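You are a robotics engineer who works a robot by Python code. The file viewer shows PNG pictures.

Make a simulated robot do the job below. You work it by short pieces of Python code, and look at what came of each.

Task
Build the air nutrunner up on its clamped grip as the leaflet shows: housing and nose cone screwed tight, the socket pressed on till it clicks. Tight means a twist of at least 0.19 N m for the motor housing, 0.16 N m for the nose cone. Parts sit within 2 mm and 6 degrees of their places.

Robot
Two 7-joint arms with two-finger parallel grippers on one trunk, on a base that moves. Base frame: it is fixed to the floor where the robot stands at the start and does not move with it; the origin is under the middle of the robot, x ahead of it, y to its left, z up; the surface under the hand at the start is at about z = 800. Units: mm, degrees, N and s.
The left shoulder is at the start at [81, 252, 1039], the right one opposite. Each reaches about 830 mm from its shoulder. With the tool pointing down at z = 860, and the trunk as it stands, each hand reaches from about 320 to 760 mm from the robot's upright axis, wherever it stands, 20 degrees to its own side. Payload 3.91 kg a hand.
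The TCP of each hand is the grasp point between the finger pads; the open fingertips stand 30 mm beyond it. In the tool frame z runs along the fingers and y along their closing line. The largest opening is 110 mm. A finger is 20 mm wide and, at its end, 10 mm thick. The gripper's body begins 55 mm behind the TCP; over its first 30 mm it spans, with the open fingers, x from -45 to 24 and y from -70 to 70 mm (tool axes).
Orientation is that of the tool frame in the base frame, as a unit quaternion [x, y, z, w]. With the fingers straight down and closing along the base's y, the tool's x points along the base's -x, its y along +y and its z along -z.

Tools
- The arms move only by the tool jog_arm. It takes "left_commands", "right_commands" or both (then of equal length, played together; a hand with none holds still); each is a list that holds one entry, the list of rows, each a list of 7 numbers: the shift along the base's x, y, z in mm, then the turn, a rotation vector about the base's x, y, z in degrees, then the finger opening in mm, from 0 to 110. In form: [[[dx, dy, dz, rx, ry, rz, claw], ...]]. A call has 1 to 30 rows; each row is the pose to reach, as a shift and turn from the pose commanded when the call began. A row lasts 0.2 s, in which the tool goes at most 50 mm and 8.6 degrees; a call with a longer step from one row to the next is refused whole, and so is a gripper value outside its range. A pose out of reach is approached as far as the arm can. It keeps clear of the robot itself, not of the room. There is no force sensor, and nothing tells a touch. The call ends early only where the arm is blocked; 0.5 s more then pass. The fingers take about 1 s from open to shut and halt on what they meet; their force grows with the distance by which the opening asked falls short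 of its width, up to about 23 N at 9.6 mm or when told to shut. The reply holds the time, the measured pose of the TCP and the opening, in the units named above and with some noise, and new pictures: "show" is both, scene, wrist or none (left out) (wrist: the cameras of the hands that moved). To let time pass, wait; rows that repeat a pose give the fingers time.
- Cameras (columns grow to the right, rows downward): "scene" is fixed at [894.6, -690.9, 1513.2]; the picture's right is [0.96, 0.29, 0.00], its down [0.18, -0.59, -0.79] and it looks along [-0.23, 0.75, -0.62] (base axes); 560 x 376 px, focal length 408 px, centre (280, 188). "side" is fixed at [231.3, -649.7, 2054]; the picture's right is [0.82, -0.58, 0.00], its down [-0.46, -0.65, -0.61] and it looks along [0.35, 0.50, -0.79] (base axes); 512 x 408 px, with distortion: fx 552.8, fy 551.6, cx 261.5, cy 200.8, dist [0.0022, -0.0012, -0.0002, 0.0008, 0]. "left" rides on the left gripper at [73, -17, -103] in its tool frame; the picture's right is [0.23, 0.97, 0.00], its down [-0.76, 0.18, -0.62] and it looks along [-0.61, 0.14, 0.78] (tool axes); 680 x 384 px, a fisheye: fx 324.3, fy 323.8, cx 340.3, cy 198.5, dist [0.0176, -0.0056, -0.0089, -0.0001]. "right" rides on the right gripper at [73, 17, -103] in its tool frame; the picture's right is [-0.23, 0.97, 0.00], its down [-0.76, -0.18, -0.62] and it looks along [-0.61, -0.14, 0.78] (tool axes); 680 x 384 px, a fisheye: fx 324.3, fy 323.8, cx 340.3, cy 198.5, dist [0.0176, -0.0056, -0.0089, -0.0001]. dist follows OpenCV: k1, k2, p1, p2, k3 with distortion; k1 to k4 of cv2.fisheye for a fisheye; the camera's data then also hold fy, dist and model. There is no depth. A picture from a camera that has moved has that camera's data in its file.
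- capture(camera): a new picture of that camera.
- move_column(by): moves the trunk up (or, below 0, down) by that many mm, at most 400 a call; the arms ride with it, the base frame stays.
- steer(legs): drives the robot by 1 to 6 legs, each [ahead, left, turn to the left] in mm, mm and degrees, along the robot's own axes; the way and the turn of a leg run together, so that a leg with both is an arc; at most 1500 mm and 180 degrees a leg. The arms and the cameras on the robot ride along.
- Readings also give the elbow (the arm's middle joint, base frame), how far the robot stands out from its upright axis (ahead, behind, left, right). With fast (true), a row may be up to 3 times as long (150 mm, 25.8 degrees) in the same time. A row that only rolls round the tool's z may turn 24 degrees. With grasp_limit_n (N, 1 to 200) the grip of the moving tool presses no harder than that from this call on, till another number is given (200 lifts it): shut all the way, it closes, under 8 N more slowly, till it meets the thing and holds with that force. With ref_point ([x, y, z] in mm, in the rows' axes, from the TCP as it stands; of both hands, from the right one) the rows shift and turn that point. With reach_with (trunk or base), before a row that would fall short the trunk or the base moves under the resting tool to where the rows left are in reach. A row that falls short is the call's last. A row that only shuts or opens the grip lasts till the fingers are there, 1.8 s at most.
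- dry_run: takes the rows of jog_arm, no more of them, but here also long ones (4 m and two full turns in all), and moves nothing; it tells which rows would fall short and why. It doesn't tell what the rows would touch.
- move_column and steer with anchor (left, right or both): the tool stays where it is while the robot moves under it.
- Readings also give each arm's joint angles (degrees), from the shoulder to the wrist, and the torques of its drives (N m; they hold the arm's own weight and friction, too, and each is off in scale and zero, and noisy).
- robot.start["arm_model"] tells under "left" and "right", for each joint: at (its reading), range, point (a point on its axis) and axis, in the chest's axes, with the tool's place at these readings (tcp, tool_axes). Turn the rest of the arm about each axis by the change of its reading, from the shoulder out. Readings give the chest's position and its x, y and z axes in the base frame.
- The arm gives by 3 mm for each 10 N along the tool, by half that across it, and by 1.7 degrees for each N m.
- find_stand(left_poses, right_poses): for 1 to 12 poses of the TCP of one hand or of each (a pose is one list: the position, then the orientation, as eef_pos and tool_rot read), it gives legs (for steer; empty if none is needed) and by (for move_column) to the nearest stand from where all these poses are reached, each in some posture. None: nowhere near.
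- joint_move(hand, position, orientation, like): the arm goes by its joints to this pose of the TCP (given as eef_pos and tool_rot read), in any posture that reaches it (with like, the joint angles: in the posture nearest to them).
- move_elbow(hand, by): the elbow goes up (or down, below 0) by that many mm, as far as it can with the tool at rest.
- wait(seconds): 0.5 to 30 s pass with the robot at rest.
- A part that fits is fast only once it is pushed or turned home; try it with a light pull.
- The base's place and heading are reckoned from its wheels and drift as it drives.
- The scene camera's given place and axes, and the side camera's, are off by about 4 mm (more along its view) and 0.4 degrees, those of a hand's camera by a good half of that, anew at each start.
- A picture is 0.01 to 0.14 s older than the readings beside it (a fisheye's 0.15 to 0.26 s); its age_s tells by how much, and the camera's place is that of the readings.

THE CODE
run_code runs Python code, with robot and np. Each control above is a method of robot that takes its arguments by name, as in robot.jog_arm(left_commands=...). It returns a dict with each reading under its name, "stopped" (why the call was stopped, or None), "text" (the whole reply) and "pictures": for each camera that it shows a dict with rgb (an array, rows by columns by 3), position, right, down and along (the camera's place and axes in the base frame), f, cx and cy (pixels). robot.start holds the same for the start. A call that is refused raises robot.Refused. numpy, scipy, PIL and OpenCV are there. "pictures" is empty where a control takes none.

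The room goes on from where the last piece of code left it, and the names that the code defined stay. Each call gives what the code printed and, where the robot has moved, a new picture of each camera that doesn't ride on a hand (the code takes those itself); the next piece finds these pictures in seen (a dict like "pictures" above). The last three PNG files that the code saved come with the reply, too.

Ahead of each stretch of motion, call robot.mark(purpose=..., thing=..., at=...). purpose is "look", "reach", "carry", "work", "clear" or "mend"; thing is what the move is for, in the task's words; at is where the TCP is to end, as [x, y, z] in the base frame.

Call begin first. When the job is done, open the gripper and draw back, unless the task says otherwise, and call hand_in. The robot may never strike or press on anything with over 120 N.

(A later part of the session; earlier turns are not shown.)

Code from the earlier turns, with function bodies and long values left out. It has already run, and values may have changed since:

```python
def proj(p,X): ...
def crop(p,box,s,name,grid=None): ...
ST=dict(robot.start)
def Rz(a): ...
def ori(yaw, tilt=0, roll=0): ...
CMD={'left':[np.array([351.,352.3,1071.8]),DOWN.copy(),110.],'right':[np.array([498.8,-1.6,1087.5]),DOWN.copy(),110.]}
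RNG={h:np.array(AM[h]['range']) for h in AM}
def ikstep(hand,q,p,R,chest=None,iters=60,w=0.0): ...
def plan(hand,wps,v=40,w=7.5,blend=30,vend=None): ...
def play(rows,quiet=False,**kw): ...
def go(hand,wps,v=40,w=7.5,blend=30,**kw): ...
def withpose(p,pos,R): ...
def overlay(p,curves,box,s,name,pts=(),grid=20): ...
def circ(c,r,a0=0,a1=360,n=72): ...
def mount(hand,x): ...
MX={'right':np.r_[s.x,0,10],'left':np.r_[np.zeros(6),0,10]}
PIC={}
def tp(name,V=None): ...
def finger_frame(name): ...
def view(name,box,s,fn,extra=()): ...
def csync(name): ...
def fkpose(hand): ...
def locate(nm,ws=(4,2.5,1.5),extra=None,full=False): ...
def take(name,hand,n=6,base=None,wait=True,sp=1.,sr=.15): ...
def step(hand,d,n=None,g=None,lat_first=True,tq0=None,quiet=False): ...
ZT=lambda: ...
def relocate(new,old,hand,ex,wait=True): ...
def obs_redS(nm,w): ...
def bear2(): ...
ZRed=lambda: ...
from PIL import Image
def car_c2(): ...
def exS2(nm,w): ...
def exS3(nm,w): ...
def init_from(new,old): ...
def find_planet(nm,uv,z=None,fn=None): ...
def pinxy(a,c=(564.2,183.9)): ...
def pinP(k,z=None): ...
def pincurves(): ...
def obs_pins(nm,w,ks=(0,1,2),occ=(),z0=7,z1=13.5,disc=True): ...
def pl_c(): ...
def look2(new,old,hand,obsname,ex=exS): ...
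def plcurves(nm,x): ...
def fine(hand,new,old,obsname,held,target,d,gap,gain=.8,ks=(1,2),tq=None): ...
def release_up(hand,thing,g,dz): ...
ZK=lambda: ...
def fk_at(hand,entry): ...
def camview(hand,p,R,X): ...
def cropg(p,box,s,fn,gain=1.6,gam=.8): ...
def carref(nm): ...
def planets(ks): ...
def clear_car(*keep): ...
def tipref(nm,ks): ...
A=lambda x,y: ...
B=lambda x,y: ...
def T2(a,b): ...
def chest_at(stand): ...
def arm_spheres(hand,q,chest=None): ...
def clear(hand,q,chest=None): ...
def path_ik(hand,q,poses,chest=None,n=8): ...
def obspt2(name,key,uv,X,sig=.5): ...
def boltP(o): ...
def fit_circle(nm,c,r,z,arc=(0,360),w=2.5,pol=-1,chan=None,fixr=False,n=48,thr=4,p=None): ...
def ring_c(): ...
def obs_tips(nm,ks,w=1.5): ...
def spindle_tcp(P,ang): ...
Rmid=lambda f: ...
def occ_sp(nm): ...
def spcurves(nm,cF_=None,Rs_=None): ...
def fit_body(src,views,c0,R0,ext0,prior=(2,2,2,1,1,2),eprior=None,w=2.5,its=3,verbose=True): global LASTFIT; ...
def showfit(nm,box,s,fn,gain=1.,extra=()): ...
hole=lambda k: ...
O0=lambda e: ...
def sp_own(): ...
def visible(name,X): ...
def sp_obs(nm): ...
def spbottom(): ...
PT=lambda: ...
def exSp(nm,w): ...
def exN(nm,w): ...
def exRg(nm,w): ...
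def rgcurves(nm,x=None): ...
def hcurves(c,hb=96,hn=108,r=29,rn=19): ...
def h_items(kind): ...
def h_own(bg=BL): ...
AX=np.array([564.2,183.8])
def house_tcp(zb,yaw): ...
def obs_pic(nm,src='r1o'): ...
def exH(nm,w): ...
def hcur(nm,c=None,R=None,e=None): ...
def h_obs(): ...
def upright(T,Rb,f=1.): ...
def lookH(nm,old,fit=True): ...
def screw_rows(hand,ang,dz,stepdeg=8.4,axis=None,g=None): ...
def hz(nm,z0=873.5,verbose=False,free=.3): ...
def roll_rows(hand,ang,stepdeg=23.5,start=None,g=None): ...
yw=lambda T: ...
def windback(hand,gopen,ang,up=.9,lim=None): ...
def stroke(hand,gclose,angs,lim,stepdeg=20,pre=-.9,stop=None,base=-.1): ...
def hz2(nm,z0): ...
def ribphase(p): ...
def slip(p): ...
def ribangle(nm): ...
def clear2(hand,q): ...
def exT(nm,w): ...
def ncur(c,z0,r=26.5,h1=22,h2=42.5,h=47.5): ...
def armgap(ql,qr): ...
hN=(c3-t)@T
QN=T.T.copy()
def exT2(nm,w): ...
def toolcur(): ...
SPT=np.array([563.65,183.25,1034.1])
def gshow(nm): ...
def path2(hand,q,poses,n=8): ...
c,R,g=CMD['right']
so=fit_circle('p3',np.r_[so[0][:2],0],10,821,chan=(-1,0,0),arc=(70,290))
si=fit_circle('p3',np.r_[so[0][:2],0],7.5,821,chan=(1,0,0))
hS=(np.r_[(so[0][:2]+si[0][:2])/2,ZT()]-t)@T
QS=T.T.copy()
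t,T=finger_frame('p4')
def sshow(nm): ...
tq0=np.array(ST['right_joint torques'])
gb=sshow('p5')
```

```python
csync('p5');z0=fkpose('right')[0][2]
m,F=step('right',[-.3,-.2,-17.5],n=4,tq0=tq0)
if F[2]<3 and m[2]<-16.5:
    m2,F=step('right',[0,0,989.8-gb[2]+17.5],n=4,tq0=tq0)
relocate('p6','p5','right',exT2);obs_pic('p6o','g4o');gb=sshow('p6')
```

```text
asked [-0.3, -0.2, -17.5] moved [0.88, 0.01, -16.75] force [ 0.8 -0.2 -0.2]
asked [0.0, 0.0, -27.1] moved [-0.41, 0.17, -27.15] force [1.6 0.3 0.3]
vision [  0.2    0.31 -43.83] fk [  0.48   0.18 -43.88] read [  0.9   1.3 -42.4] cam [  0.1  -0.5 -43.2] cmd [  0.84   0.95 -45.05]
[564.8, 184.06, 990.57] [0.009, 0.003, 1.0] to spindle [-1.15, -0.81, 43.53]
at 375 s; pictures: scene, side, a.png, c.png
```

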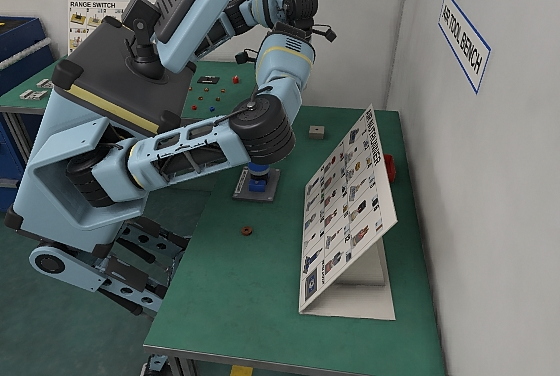

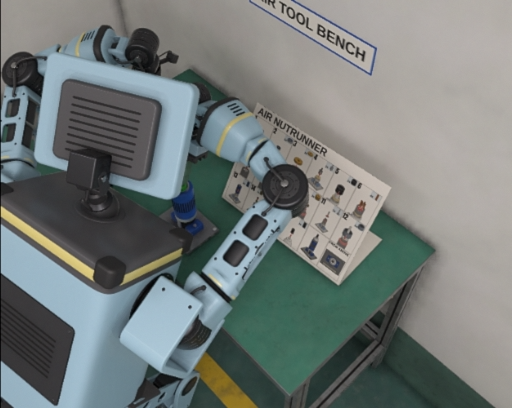

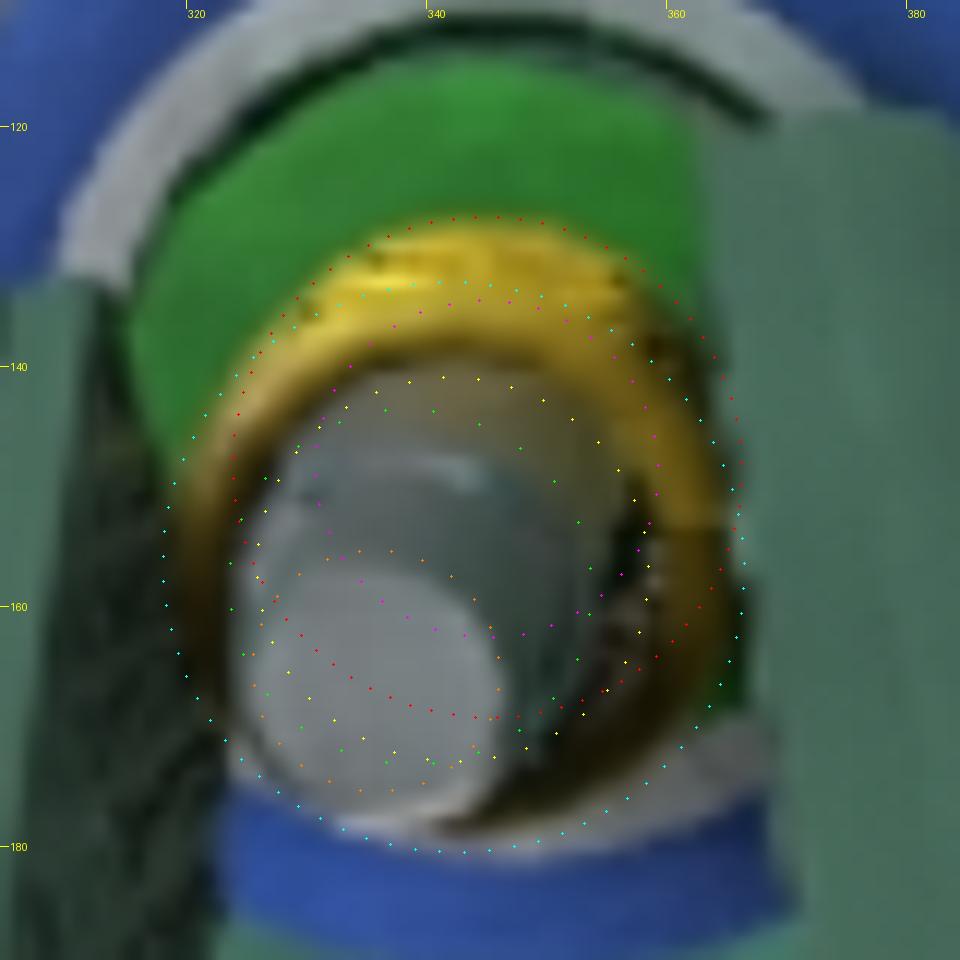

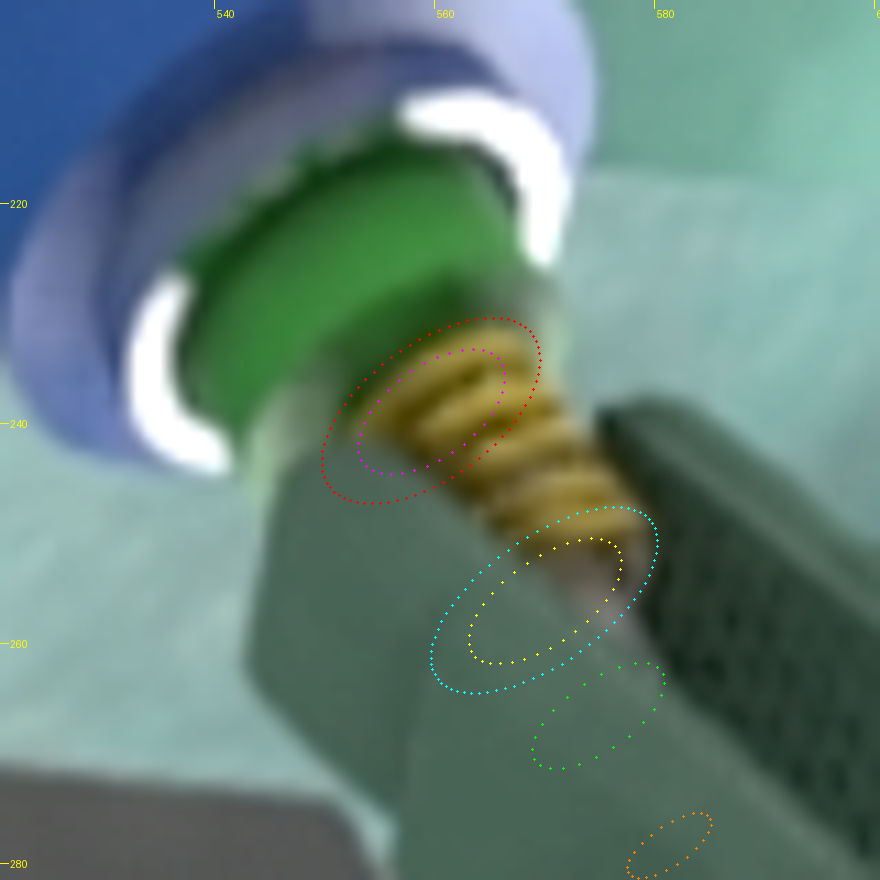

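```python
print(RNG['right'],RNG['left'])
q0=ST['right_joint angles'];c0,T0=finger_frame('p6')
# left arm at the clamp, at several yaws
qls=[];ql=ST['left_joint angles']
ql=path2('left',ql,[(np.r_[AX,1080],ori(262))])[0];print('left at hover',ql.round(),clear2('left',ql))
for z in (1080,1005):
    q=ql
    for y in range(262,-60,-40):
        q=ikstep('left',q,np.r_[AX,z],ori(y))[0];qls.append(q)
X=np.array([np.r_[AX,z] for z in (940,966,1000,1034,1065)])
def palm_margin(uv):  # right camera: distance above the palm's edge, fingers shut in the middle
    e=np.interp(uv[:,0],[90,105,130,570,612,680],[384,340,277,208,272,384]);return (e-uv[:,1])
res=[]
for x in (520,560,600,640):
  for y in (-40,-10,20):
    for z in (1000,1040,1080):
      for yaw in (50,65,80):
        for tilt in (0,15,30):
            R=ori(yaw,tilt);p=np.array([x,y,z],float);mp,mR=mount('right',MX['right']);qq=withpose(PIC['p6'],p+R@mp,R@mR);uv=proj(qq,X)
            pm=palm_margin(uv).min();rad=np.hypot(*(uv-[340,198]).T).max()
            if pm<8 or rad>300 or uv[:,1].min()<10: continue
            if ((uv[:,0]>225)&(uv[:,0]<460)&(uv[:,1]>105)).any(): continue
            q,e,m,_=ikstep('right',q0,p,R,None,40,0.)
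            if e>1: continue
            gap=min(armgap(a,q)[0] for a in qls[::2]);dv=p+R@mp-X[2]
            res.append((round(np.linalg.norm(dv)),x,y,z,yaw,tilt,round(m),gap,round(pm),round(rad),round(np.degrees(np.arctan2(dv[1],dv[0]))),round(np.degrees(np.arcsin(dv[2]/np.linalg.norm(dv)))),clear2('right',q)['leaf'][0]))
for r in sorted(res):
    if r[7]>25 and r[6]>=3: print(r)
```

```text
[[ -66.  170.]
 [ -23.  147.]
 [-147.  147.]
 [   2.  144.]
 [-164.  164.]
 [-115.  115.]
 [-172.  172.]] [[ -66.  170.]
 [ -23.  147.]
 [-147.  147.]
 [   2.  144.]
 [-164.  164.]
 [-115.  115.]
 [-172.  172.]]
left at hover [162.  17. -92. 104. -52.  91. 147.] {'leaf': (212, 'fing'), 'wall': (365, 'body'), 'table': (182, 'upper'), 'tool': (94, 'body')}
(282, 640, -10, 1040, 50, 15, 13, 44, 47, 296, -89, 25, 162)
(284, 640, -10, 1040, 50, 30, 3, 49, 50, 275, -92, 19, 160)
(290, 640, 20, 1080, 65, 30, 12, 33, 18, 204, -87, 27, 176)
(291, 600, 20, 1080, 65, 30, 7, 30, 10, 160, -95, 27, 209)
(299, 640, -10, 1080, 50, 0, 4, 26, 41, 285, -85, 37, 185)
(300, 640, -10, 1080, 50, 30, 8, 48, 74, 258, -92, 26, 180)
(301, 640, -10, 1080, 50, 15, 14, 34, 59, 269, -89, 32, 182)
(303, 600, -10, 1080, 50, 30, 3, 45, 16, 214, -100, 26, 214)
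(310, 640, -40, 1040, 50, 15, 10, 69, 44, 299, -89, 22, 168)
(317, 640, -10, 1080, 65, 30, 11, 61, 9, 205, -87, 24, 181)
(324, 640, -40, 1080, 50, 0, 3, 52, 35, 294, -86, 34, 191)
(327, 640, -40, 1080, 50, 15, 12, 62, 55, 274, -89, 29, 188)
(327, 640, -40, 1080, 50, 30, 7, 76, 72, 262, -91, 24, 186)
at 375 s; pictures: none, as the robot has not moved
```

```python
csync('p6')
m,F=step('right',[-.5,-.4,-2.0],n=2,tq0=tq0)
c,R,g=CMD['right']
WAITR=np.array([640,-3,1060.]);RWR=ori(55,20)
robot.mark(purpose='clear',thing='yellow spring',at=WAITR.tolist())
play({'right':[(c,R,24),(c,R,32),(c+[0,0,12],R,34),(c+[2,0,36],R,34),(c+[5,-3,56],R,34)]})
obs_pic('p7o','g4o')
overlay(cropg(tp('p7o'),0,0,0,1.4),[circ(np.r_[AX,987.8],15.3),circ(np.r_[AX,987.8+20.6],10.4),circ(SPT,3.7,n=24)],(510,185,610,295),9,'c.png')
csync('g4o');hNb=hN+[0,0,2.9]  # bottom of the nose cone in the left tool frame
RN2=ori(262);pN=np.r_[AX,1044]-RN2@hNb
rr_=plan('right',[(c+[25,-70,58],ori(30,-8),34),(WAITR,RWR,34)],v=40,blend=40)
rl_=plan('left',[(np.r_[pN[:2]+[22,90],pN[2]+2],ori(228),40),(pN,RN2,40)],v=30,blend=40)
rl_=[tuple(CMD['left'])]*2+rl_
qr,e,mm,w,qsr=path2('right',ST['right_joint angles'],[(r[0],r[1]) for r in rr_],1);print(len(rr_),e,mm,w)
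ql,e2,mm2,w2,qsl=path2('left',ST['left_joint angles'],[(r[0],r[1]) for r in rl_],1);print(len(rl_),e2,mm2,w2)
print([armgap(qsl[min(i,len(qsl)-1)],qsr[min(i,len(qsr)-1)])[0] for i in range(max(len(qsl),len(qsr)))])
```

```text
asked [-0.5, -0.4, -2.0] moved [-1.62, 0.64, -2.94] force [ 1.6 -0.3 -0.1]
right t 377.5 pos [ 576.5  182.  1081.7] meas-cmd [0.59, -1.04, -1.16] drot [-0.14, 0.06, -0.03] open 33.7 q [146.0, 9.0, -81.0, 86.0, -47.0, 106.0, -92.0]
8 0.0 9 {'leaf': (170, 'fing'), 'wall': (299, 'fore'), 'table': (182, 'upper'), 'tool': (98, 'body')}
14 0.0 7 {'leaf': (193, 'fing'), 'wall': (250, 'cam'), 'table': (182, 'upper'), 'tool': (95, 'body')}
[72, 104, 113, 120, 129, 141, 155, 156, 141, 126, 112, 98, 86, 77]
at 378 s; pictures: scene, side, c.png
```

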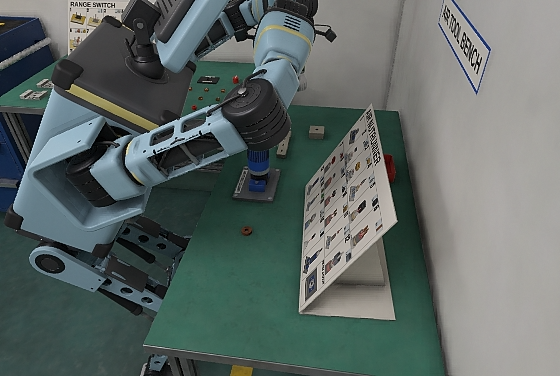

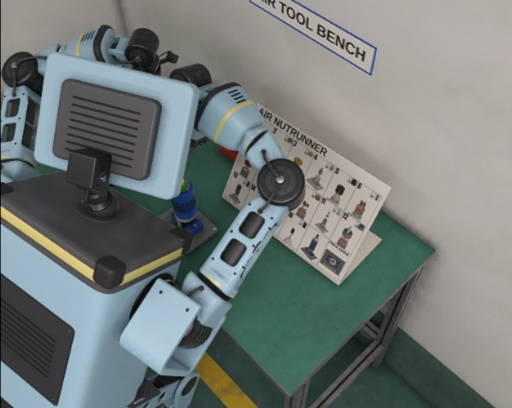

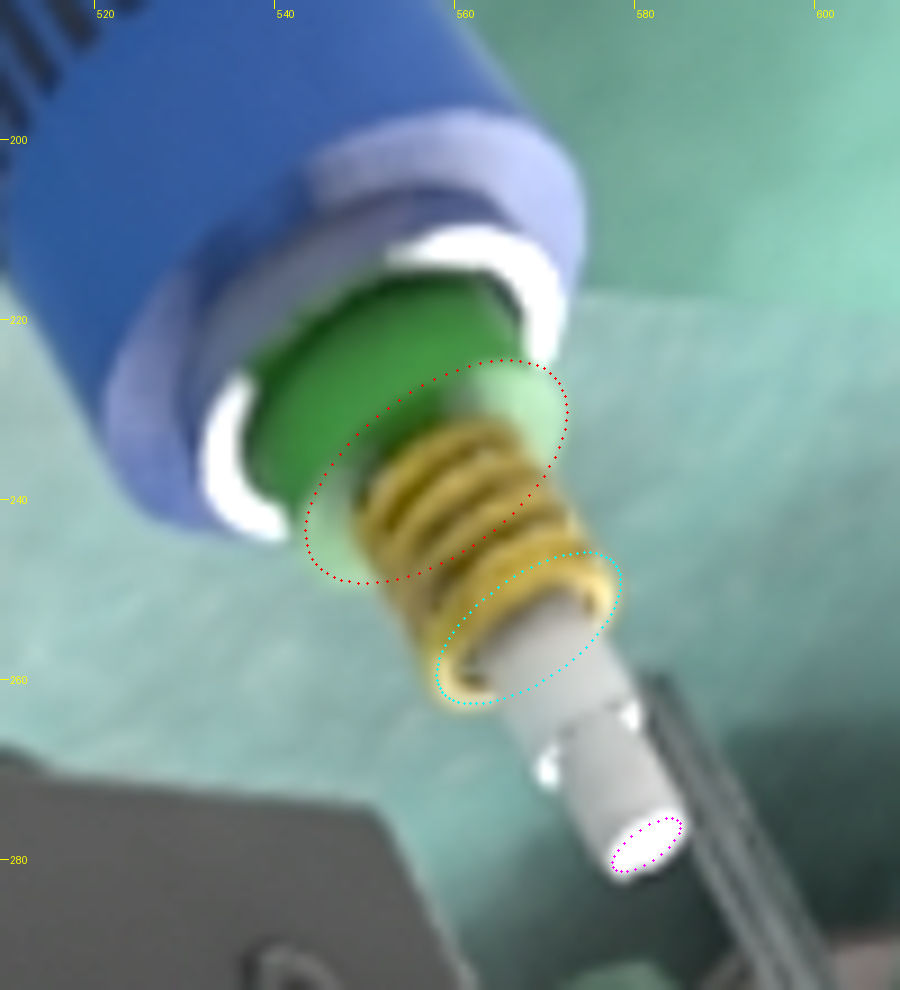

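```python
robot.mark(purpose='carry',thing='nose cone onto the housing',at=(pN-[0,0,70]).round(1).tolist())
play({'right':rr_,'left':rl_})
take('c1','left');take('c1o','right',wait=False)
Image.fromarray(PIC['c1']['rgb']).resize((1360,768),Image.BICUBIC).save('a.png')
Image.fromarray(PIC['c1o']['rgb']).resize((1360,768),Image.BICUBIC).save('b.png')
```

```text
right t 380.8 pos [ 641.2   -3.9 1057.7] meas-cmd [1.2, -0.9, -2.3] drot [-0.34, -0.18, 0.1] open 33.7 q [141.0, 53.0, -67.0, 131.0, -72.0, 96.0, -132.0]
left t 380.8 pos [ 564.4  181.7 1078. ] meas-cmd [0.26, -2.75, -3.07] drot [-0.42, -0.21, -0.03] open 51.2 q [159.0, 17.0, -88.0, 104.0, -54.0, 92.0, 150.0]
at 381 s; pictures: scene, side, a.png, b.png
```

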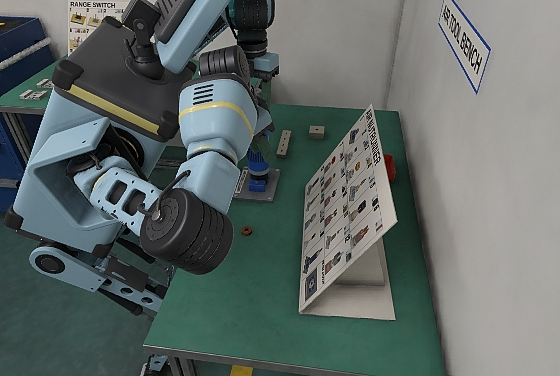

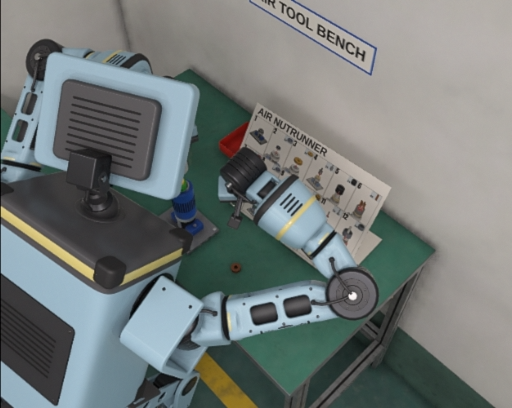

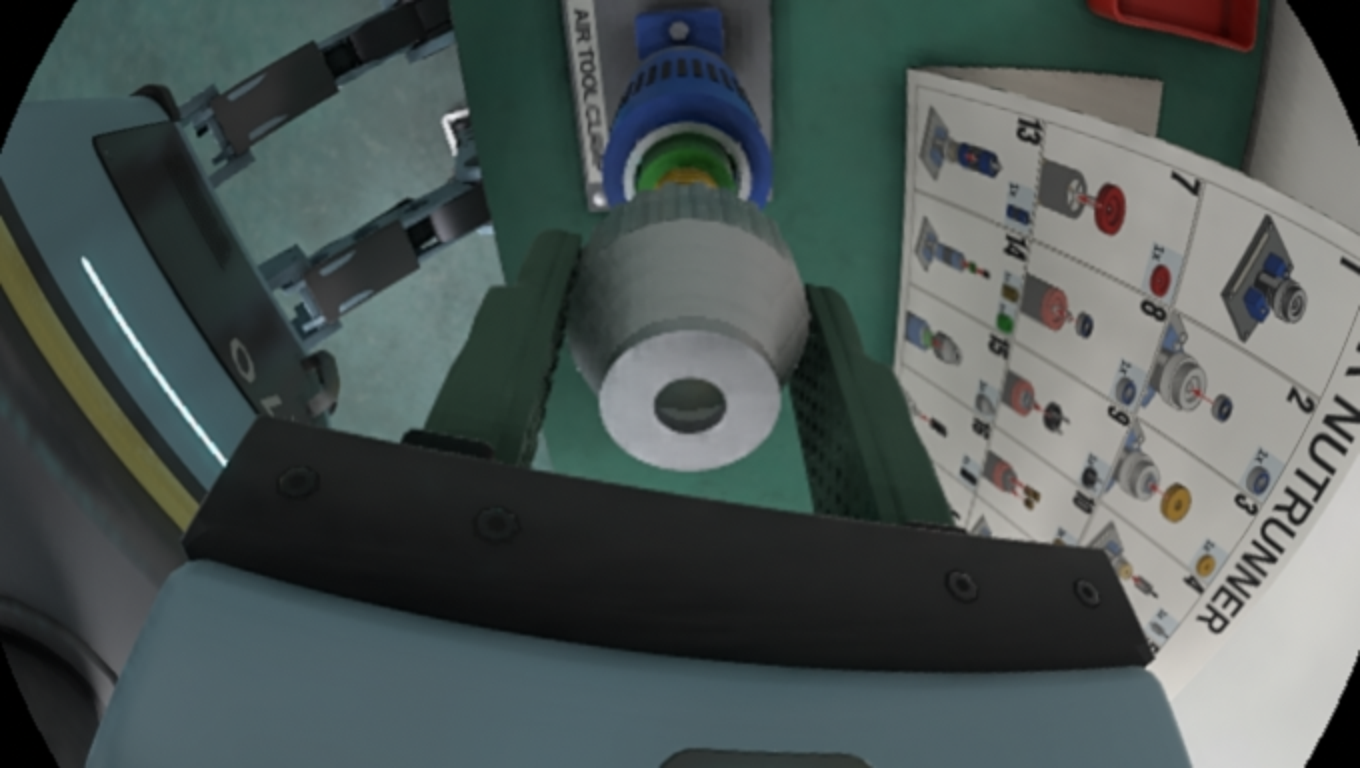

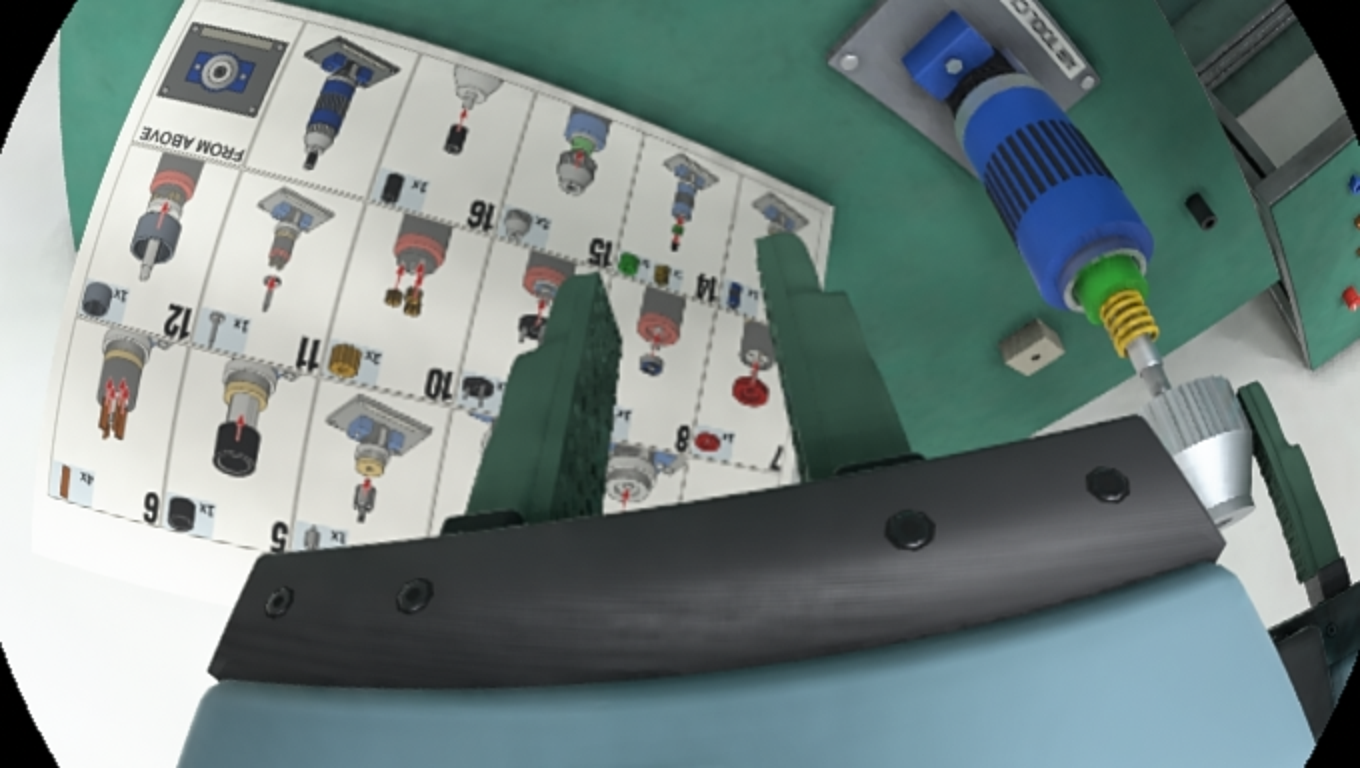

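```python
init_from('c1','g4o');init_from('c1o','p4')
for nm in ['c1','c1o']:
    a=finger_frame(nm)[0];locate(nm,extra=exT);print(nm,a,finger_frame(nm)[0],PIC[nm]['fk'][0],np.degrees(finger_frame(nm)[1][:2,2]))
def ncur2(b,ax): return [circ(b,26),circ(b+ax*2.9,26),circ(b+ax*22.4,26),circ(b+ax*47.4,16.4),circ(b+ax*47.4,6.7,n=30)]
def toolcur(): return [circ(np.r_[AX,975.6],21),circ(np.r_[AX,975.6],17.4),circ(np.r_[AX,967.6],29.5),circ(np.r_[AX,987.8],15.3),circ(SPT,3.7,n=24)]
t,T=finger_frame('c1');nb=t+T@hNb;ax=T@QN[:,2];print(nb,ax)
view('c1',(260,0,430,250),4,'a.png',toolcur()+ncur2(nb,ax))
view('c1o',(490,90,660,280),5,'b.png',toolcur()+ncur2(nb,ax))
```

```text
c1 [ 563.3  182.3 1081.7] [ 563.4  183.9 1078.8] [ 564.7  182.2 1077.9] [ 0.1 -0.3]
c1o [ 639.8   -3.2 1059.9] [ 639.    -3.9 1058.5] [ 640.9   -3.5 1059.1] [11.4 16. ]
[ 563.5  183.1 1041.8] [-0.  0.  1.]
at 381 s; pictures: a.png, b.png
```

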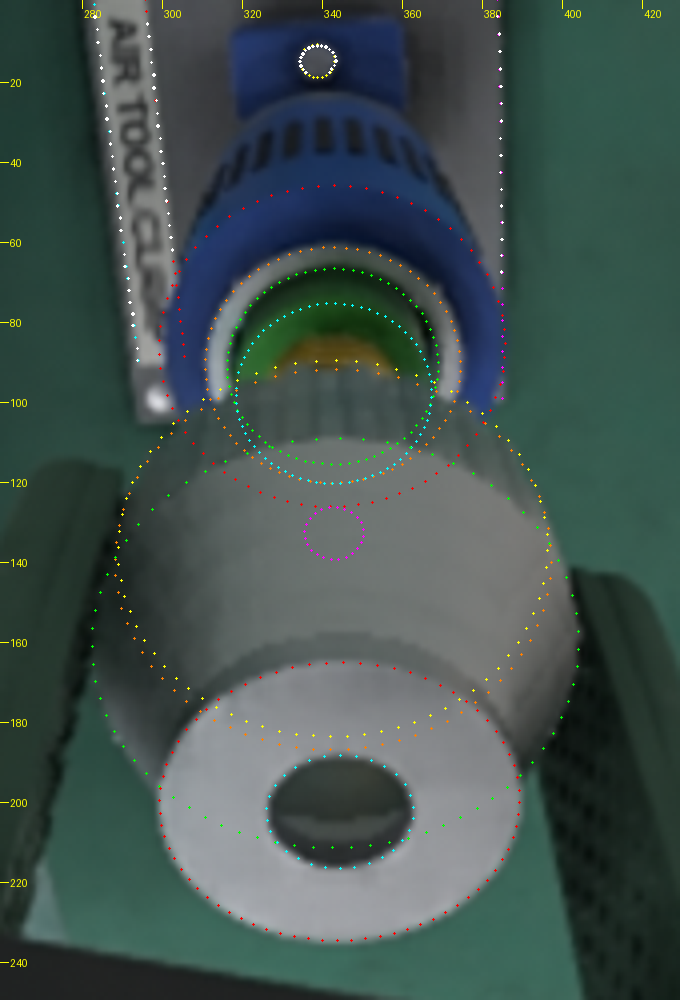

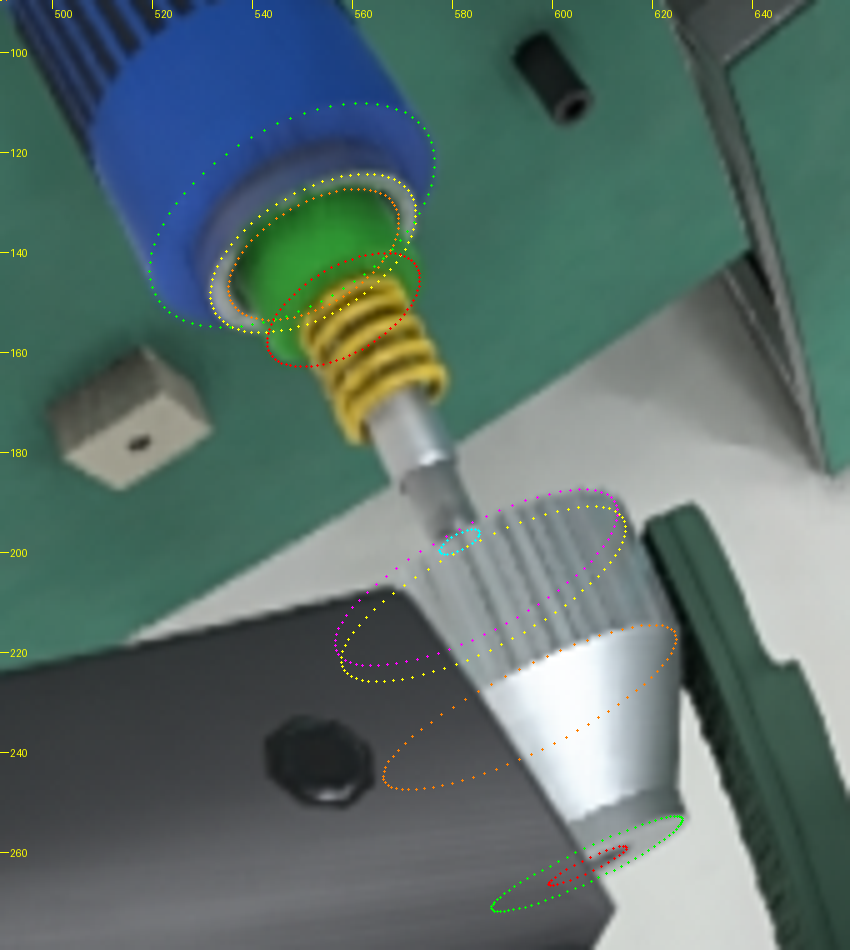

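```python
def neckfit(nm,arc=(-100,100)):
    it=[('c',O0,lambda e:e[0],arc,dict(chan=(-1,0,0))),('c',O0,lambda e:e[1],arc,dict(chan=(1,0,0)))]
    return fit_body(None,{nm:it},np.r_[AX,975.6],np.eye(3),[20.8,17.47],prior=(2,2,.3,.01,.01,.01),eprior=[.1,.1],verbose=False)[0]
PIC['c1o']['novis']=True
print(neckfit('c1',(-95,95)),neckfit('c1o',(-120,120)))
csync('c1');tq0=np.array(ST['left_joint torques'])
c,R,g=CMD['left']
go('left',[(c+[.2,.2,996-nb[2]],R,40)],v=16)
def nshow(nm,obs='c1o'):
    t,T=finger_frame(nm);nb=t+T@hNb;ax=T@QN[:,2];print('nose bottom',nb.round(2).tolist(),ax.round(3).tolist(),'hole to tip',(SPT-nb-ax*45).round(2).tolist())
    view(nm,(260,30,430,250),5,'a.png',toolcur()+ncur2(nb,ax))
    overlay(tp(nm+'o'),toolcur()+ncur2(nb,ax),(500,90,640,240),7,'b.png');return nb
relocate('c2','c1','left',exT);obs_pic('c2o','c1o');nb=nshow('c2')
```

```text
[564.5 184.3 975.6] [563.9 182.9 975.6]
left t 382.4 pos [ 564.7  182.4 1030.7] meas-cmd [1.13, -1.75, -2.36] drot [-0.16, -0.16, 0.0] open 51.2 q [155.0, 18.0, -91.0, 109.0, -59.0, 88.0, 152.0]
vision [ -0.45   1.12 -45.8 ] fk [  0.01   1.58 -46.49] read [  0.3   0.4 -46.7] cam [ -1.6   3.1 -46.1] cmd [ -0.57  -0.3  -48.  ]
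nose bottom [563.09, 184.33, 995.97] [-0.002, 0.003, 1.0] hole to tip [0.66, -1.23, -6.87]
at 383 s; pictures: scene, side, a.png, b.png
```

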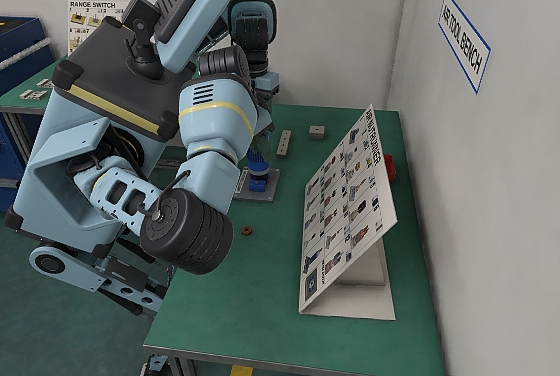

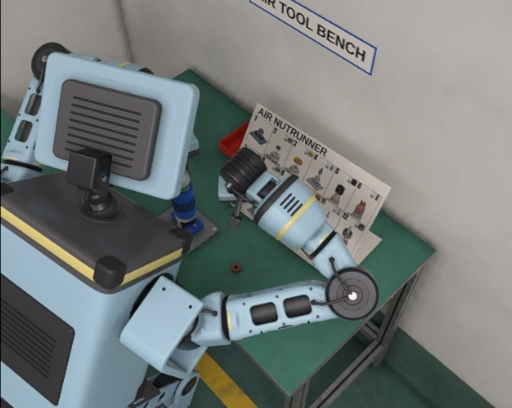

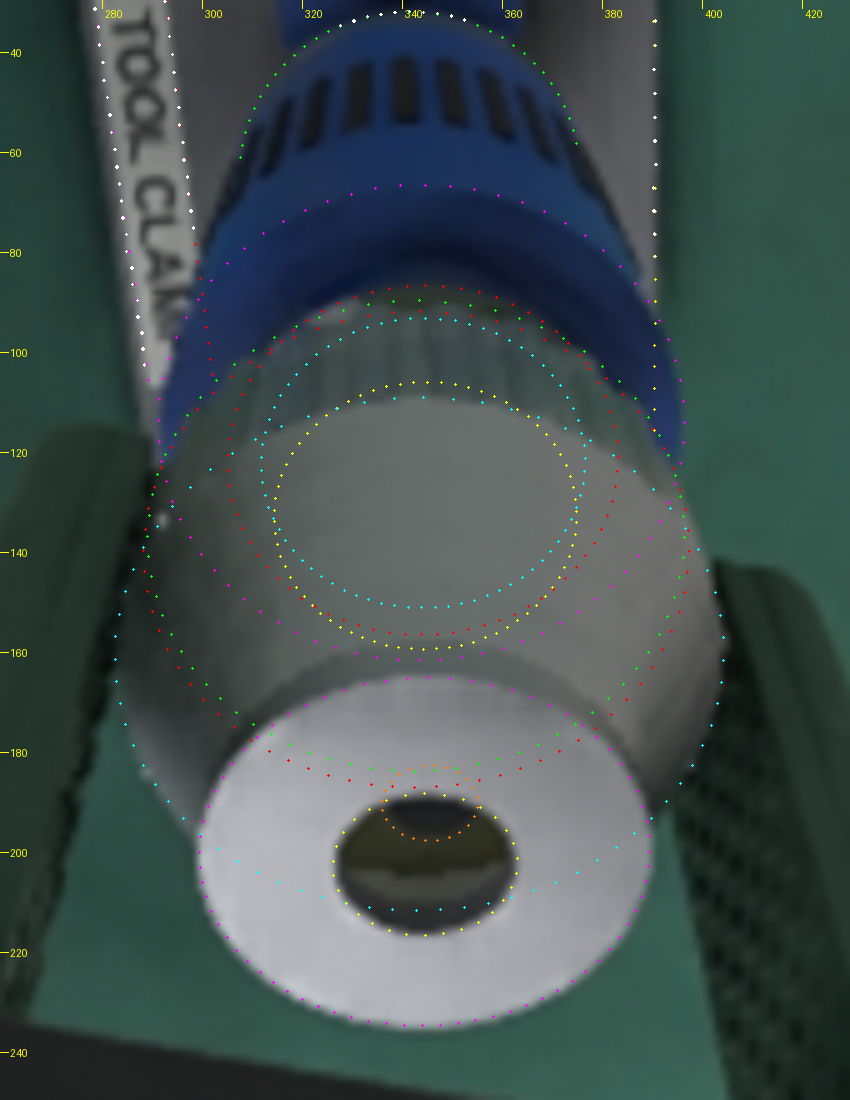

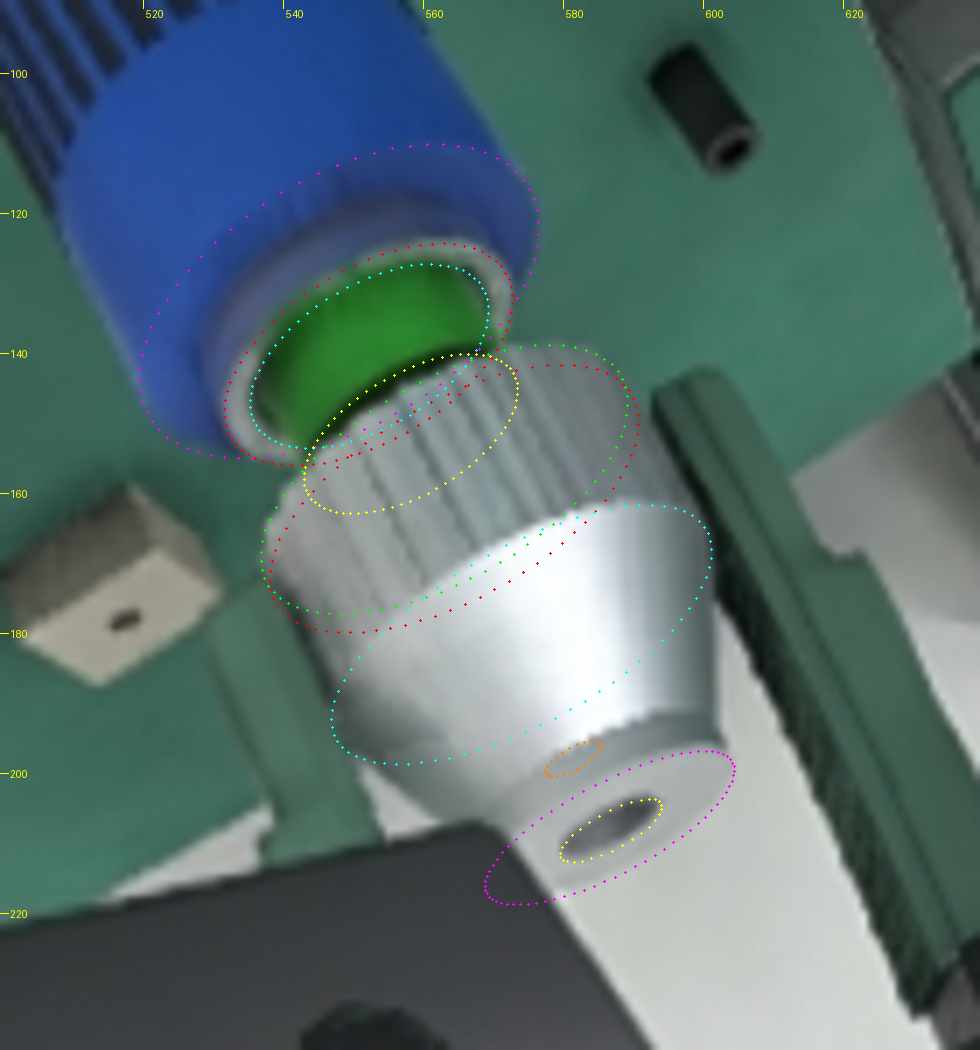

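```python
csync('c2');tq0=np.array(ST['left_joint torques'])
step('left',[.9,-.2,-13.5],n=4,tq0=tq0)
relocate('c3','c2','left',exT);obs_pic('c3o','c1o');nb=nshow('c3')
crop(cropg(PIC['c3'],0,0,0,1.4),(315,175,375,230),14,'c.png',10)
```

```text
asked [0.9, -0.2, -13.5] moved [0.94, -0.61, -12.66] force [1.3 0.  0.4]
vision [  0.99  -1.4  -12.9 ] fk [  0.59  -1.48 -12.37] read [  0.6   0.3 -13.1] cam [  1.8  -2.9 -13.4] cmd [  0.25   0.72 -13.53]
nose bottom [564.02, 183.03, 983.07] [-0.001, 0.001, 1.0] hole to tip [-0.34, 0.2, 6.03]
at 384 s; pictures: scene, side, a.png, b.png, c.png
```

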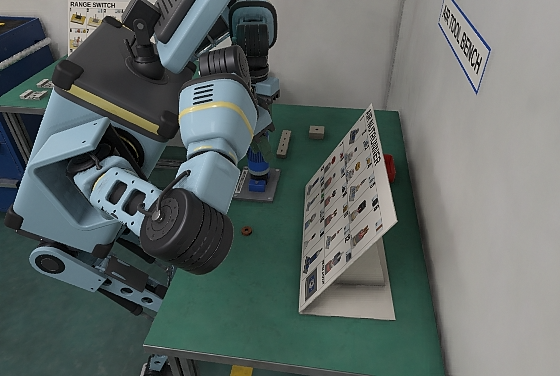

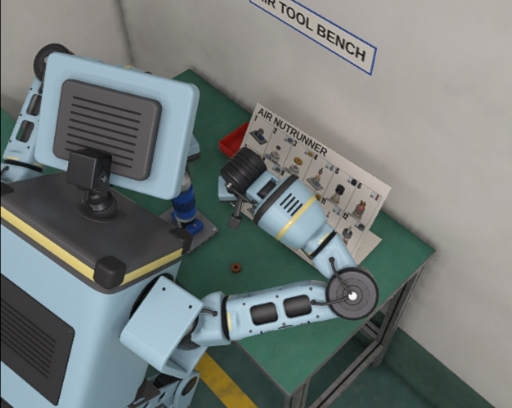

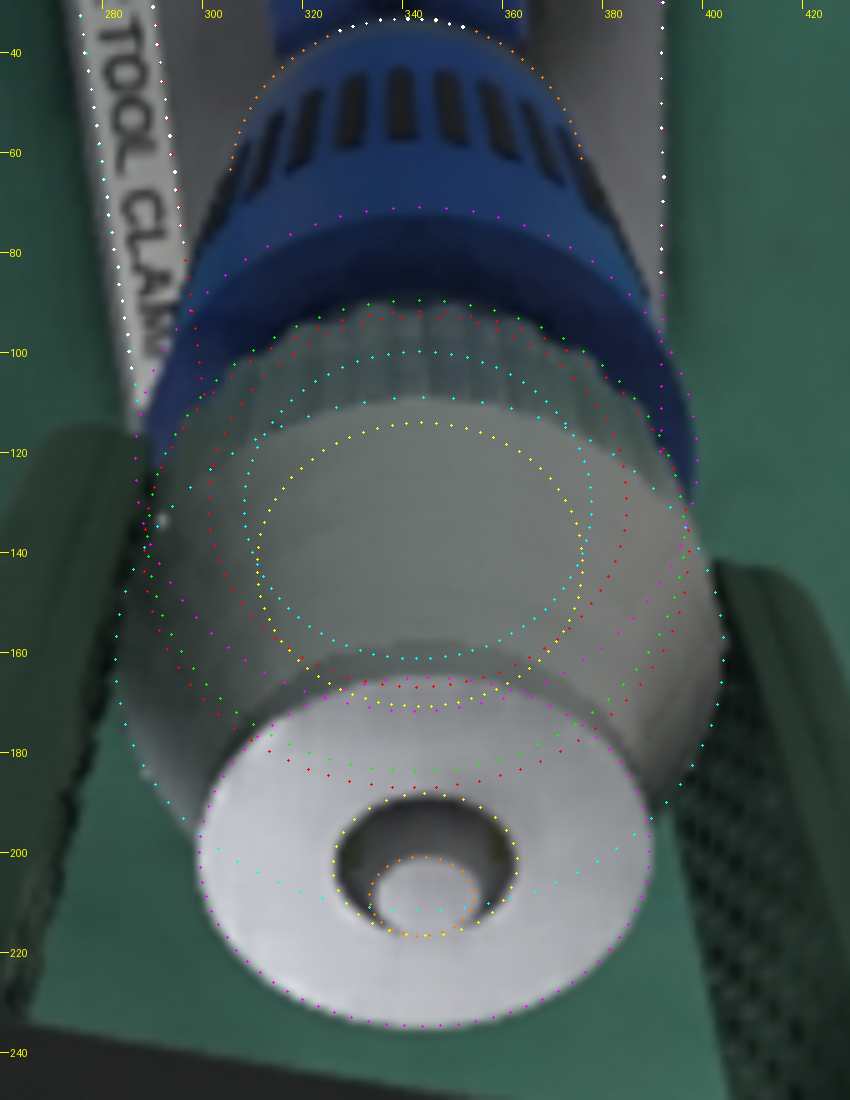

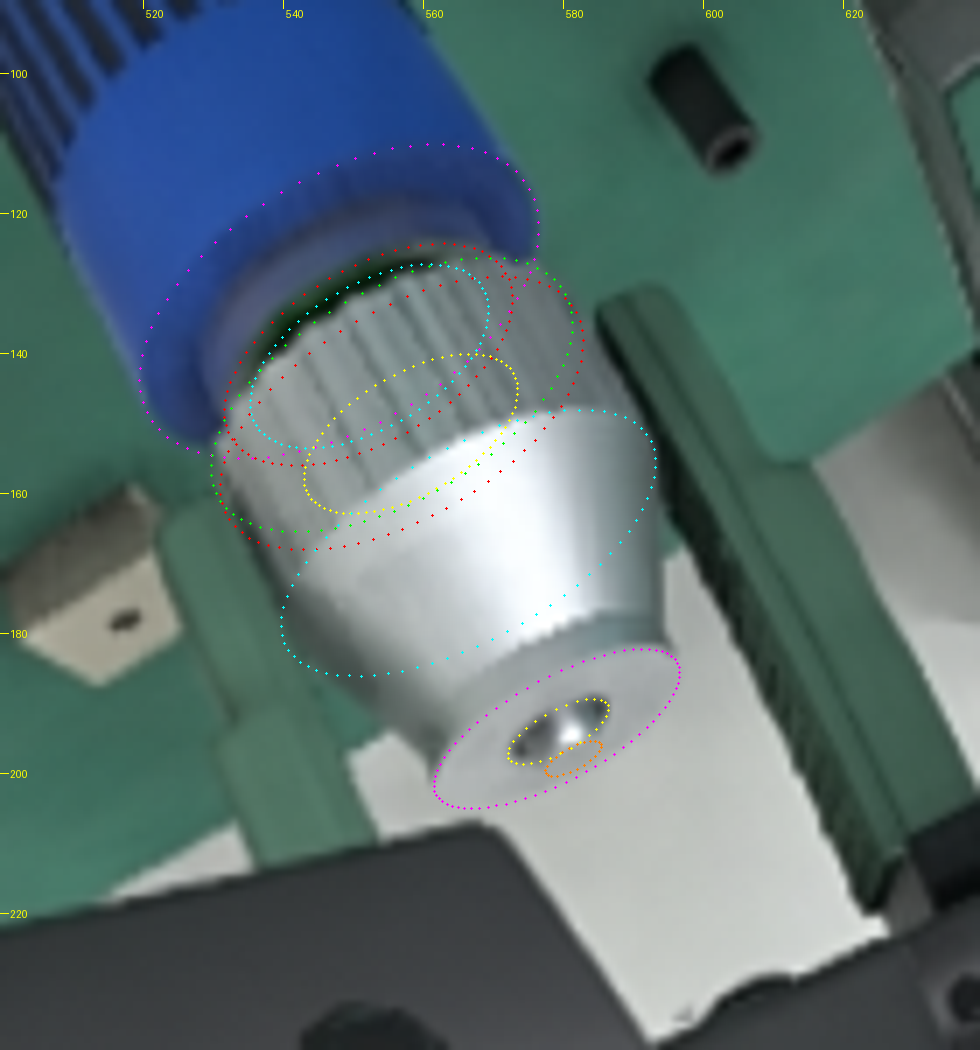

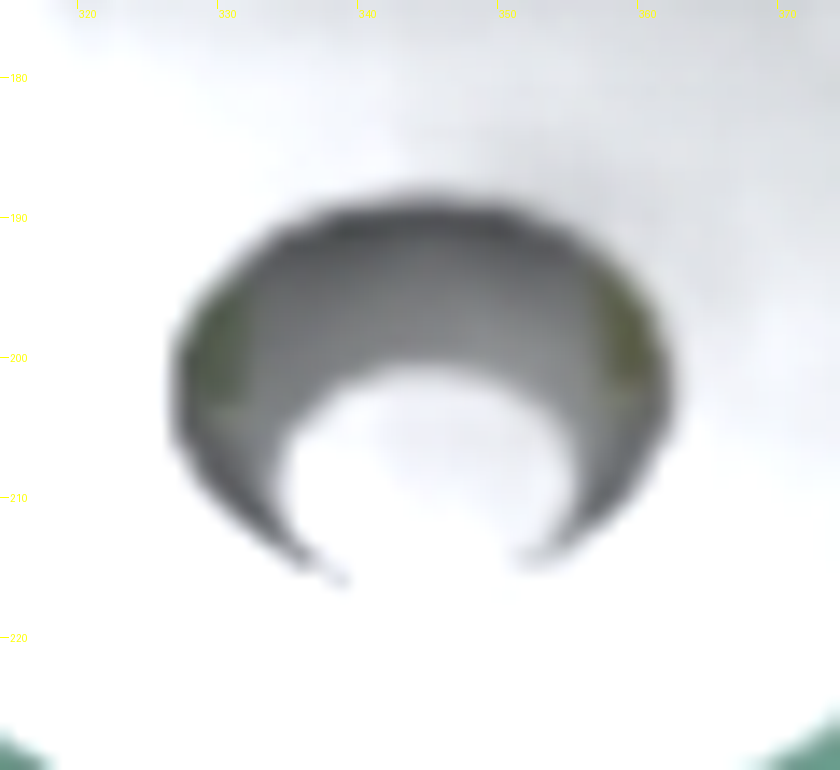

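```python
csync('c3');z0=fkpose('left')[0][2]
m,F=step('left',[.15,.5,-6.],n=3,tq0=tq0)
for i in range(4):
    if F[2]>2.2: break
    m,F=step('left',[0,0,-1.6],n=2,tq0=tq0)
print('dz fk',fkpose('left')[0][2]-z0,'cmd',CMD['left'][0])
relocate('c4','c3','left',exT);obs_pic('c4o','c1o');nb=nshow('c4')
```

```text
asked [0.15, 0.5, -6.0] moved [-0.5, 1.65, -6.63] force [ 0.9 -1.  -0.3]
asked [0.0, 0.0, -1.6] moved [0.24, 0.19, -1.29] force [ 1.3 -1.2  0.6]
asked [0.0, 0.0, -1.6] moved [-0.08, 0.08, -1.29] force [ 1.7 -1.4  0.7]
asked [0.0, 0.0, -1.6] moved [0.32, -0.8, -3.9] force [ 2.9 -4.3 -0.5]
asked [0.0, 0.0, -1.6] moved [-0.0, 0.36, 0.17] force [ 1.3 -2.8  3.7]
dz fk -12.93072661925271 cmd [ 564.1  184.2 1007.7]
vision [  0.15   0.8  -11.2 ] fk [ -0.03   1.48 -13.06] read [  0.4   0.6 -12.1] cam [ -1.    1.4 -11.2] cmd [  0.24  -0.7  -11.8 ]
nose bottom [564.25, 183.76, 971.87] [-0.003, 0.002, 1.0] hole to tip [-0.48, -0.62, 17.23]
at 388 s; pictures: scene, side, a.png, b.png
```

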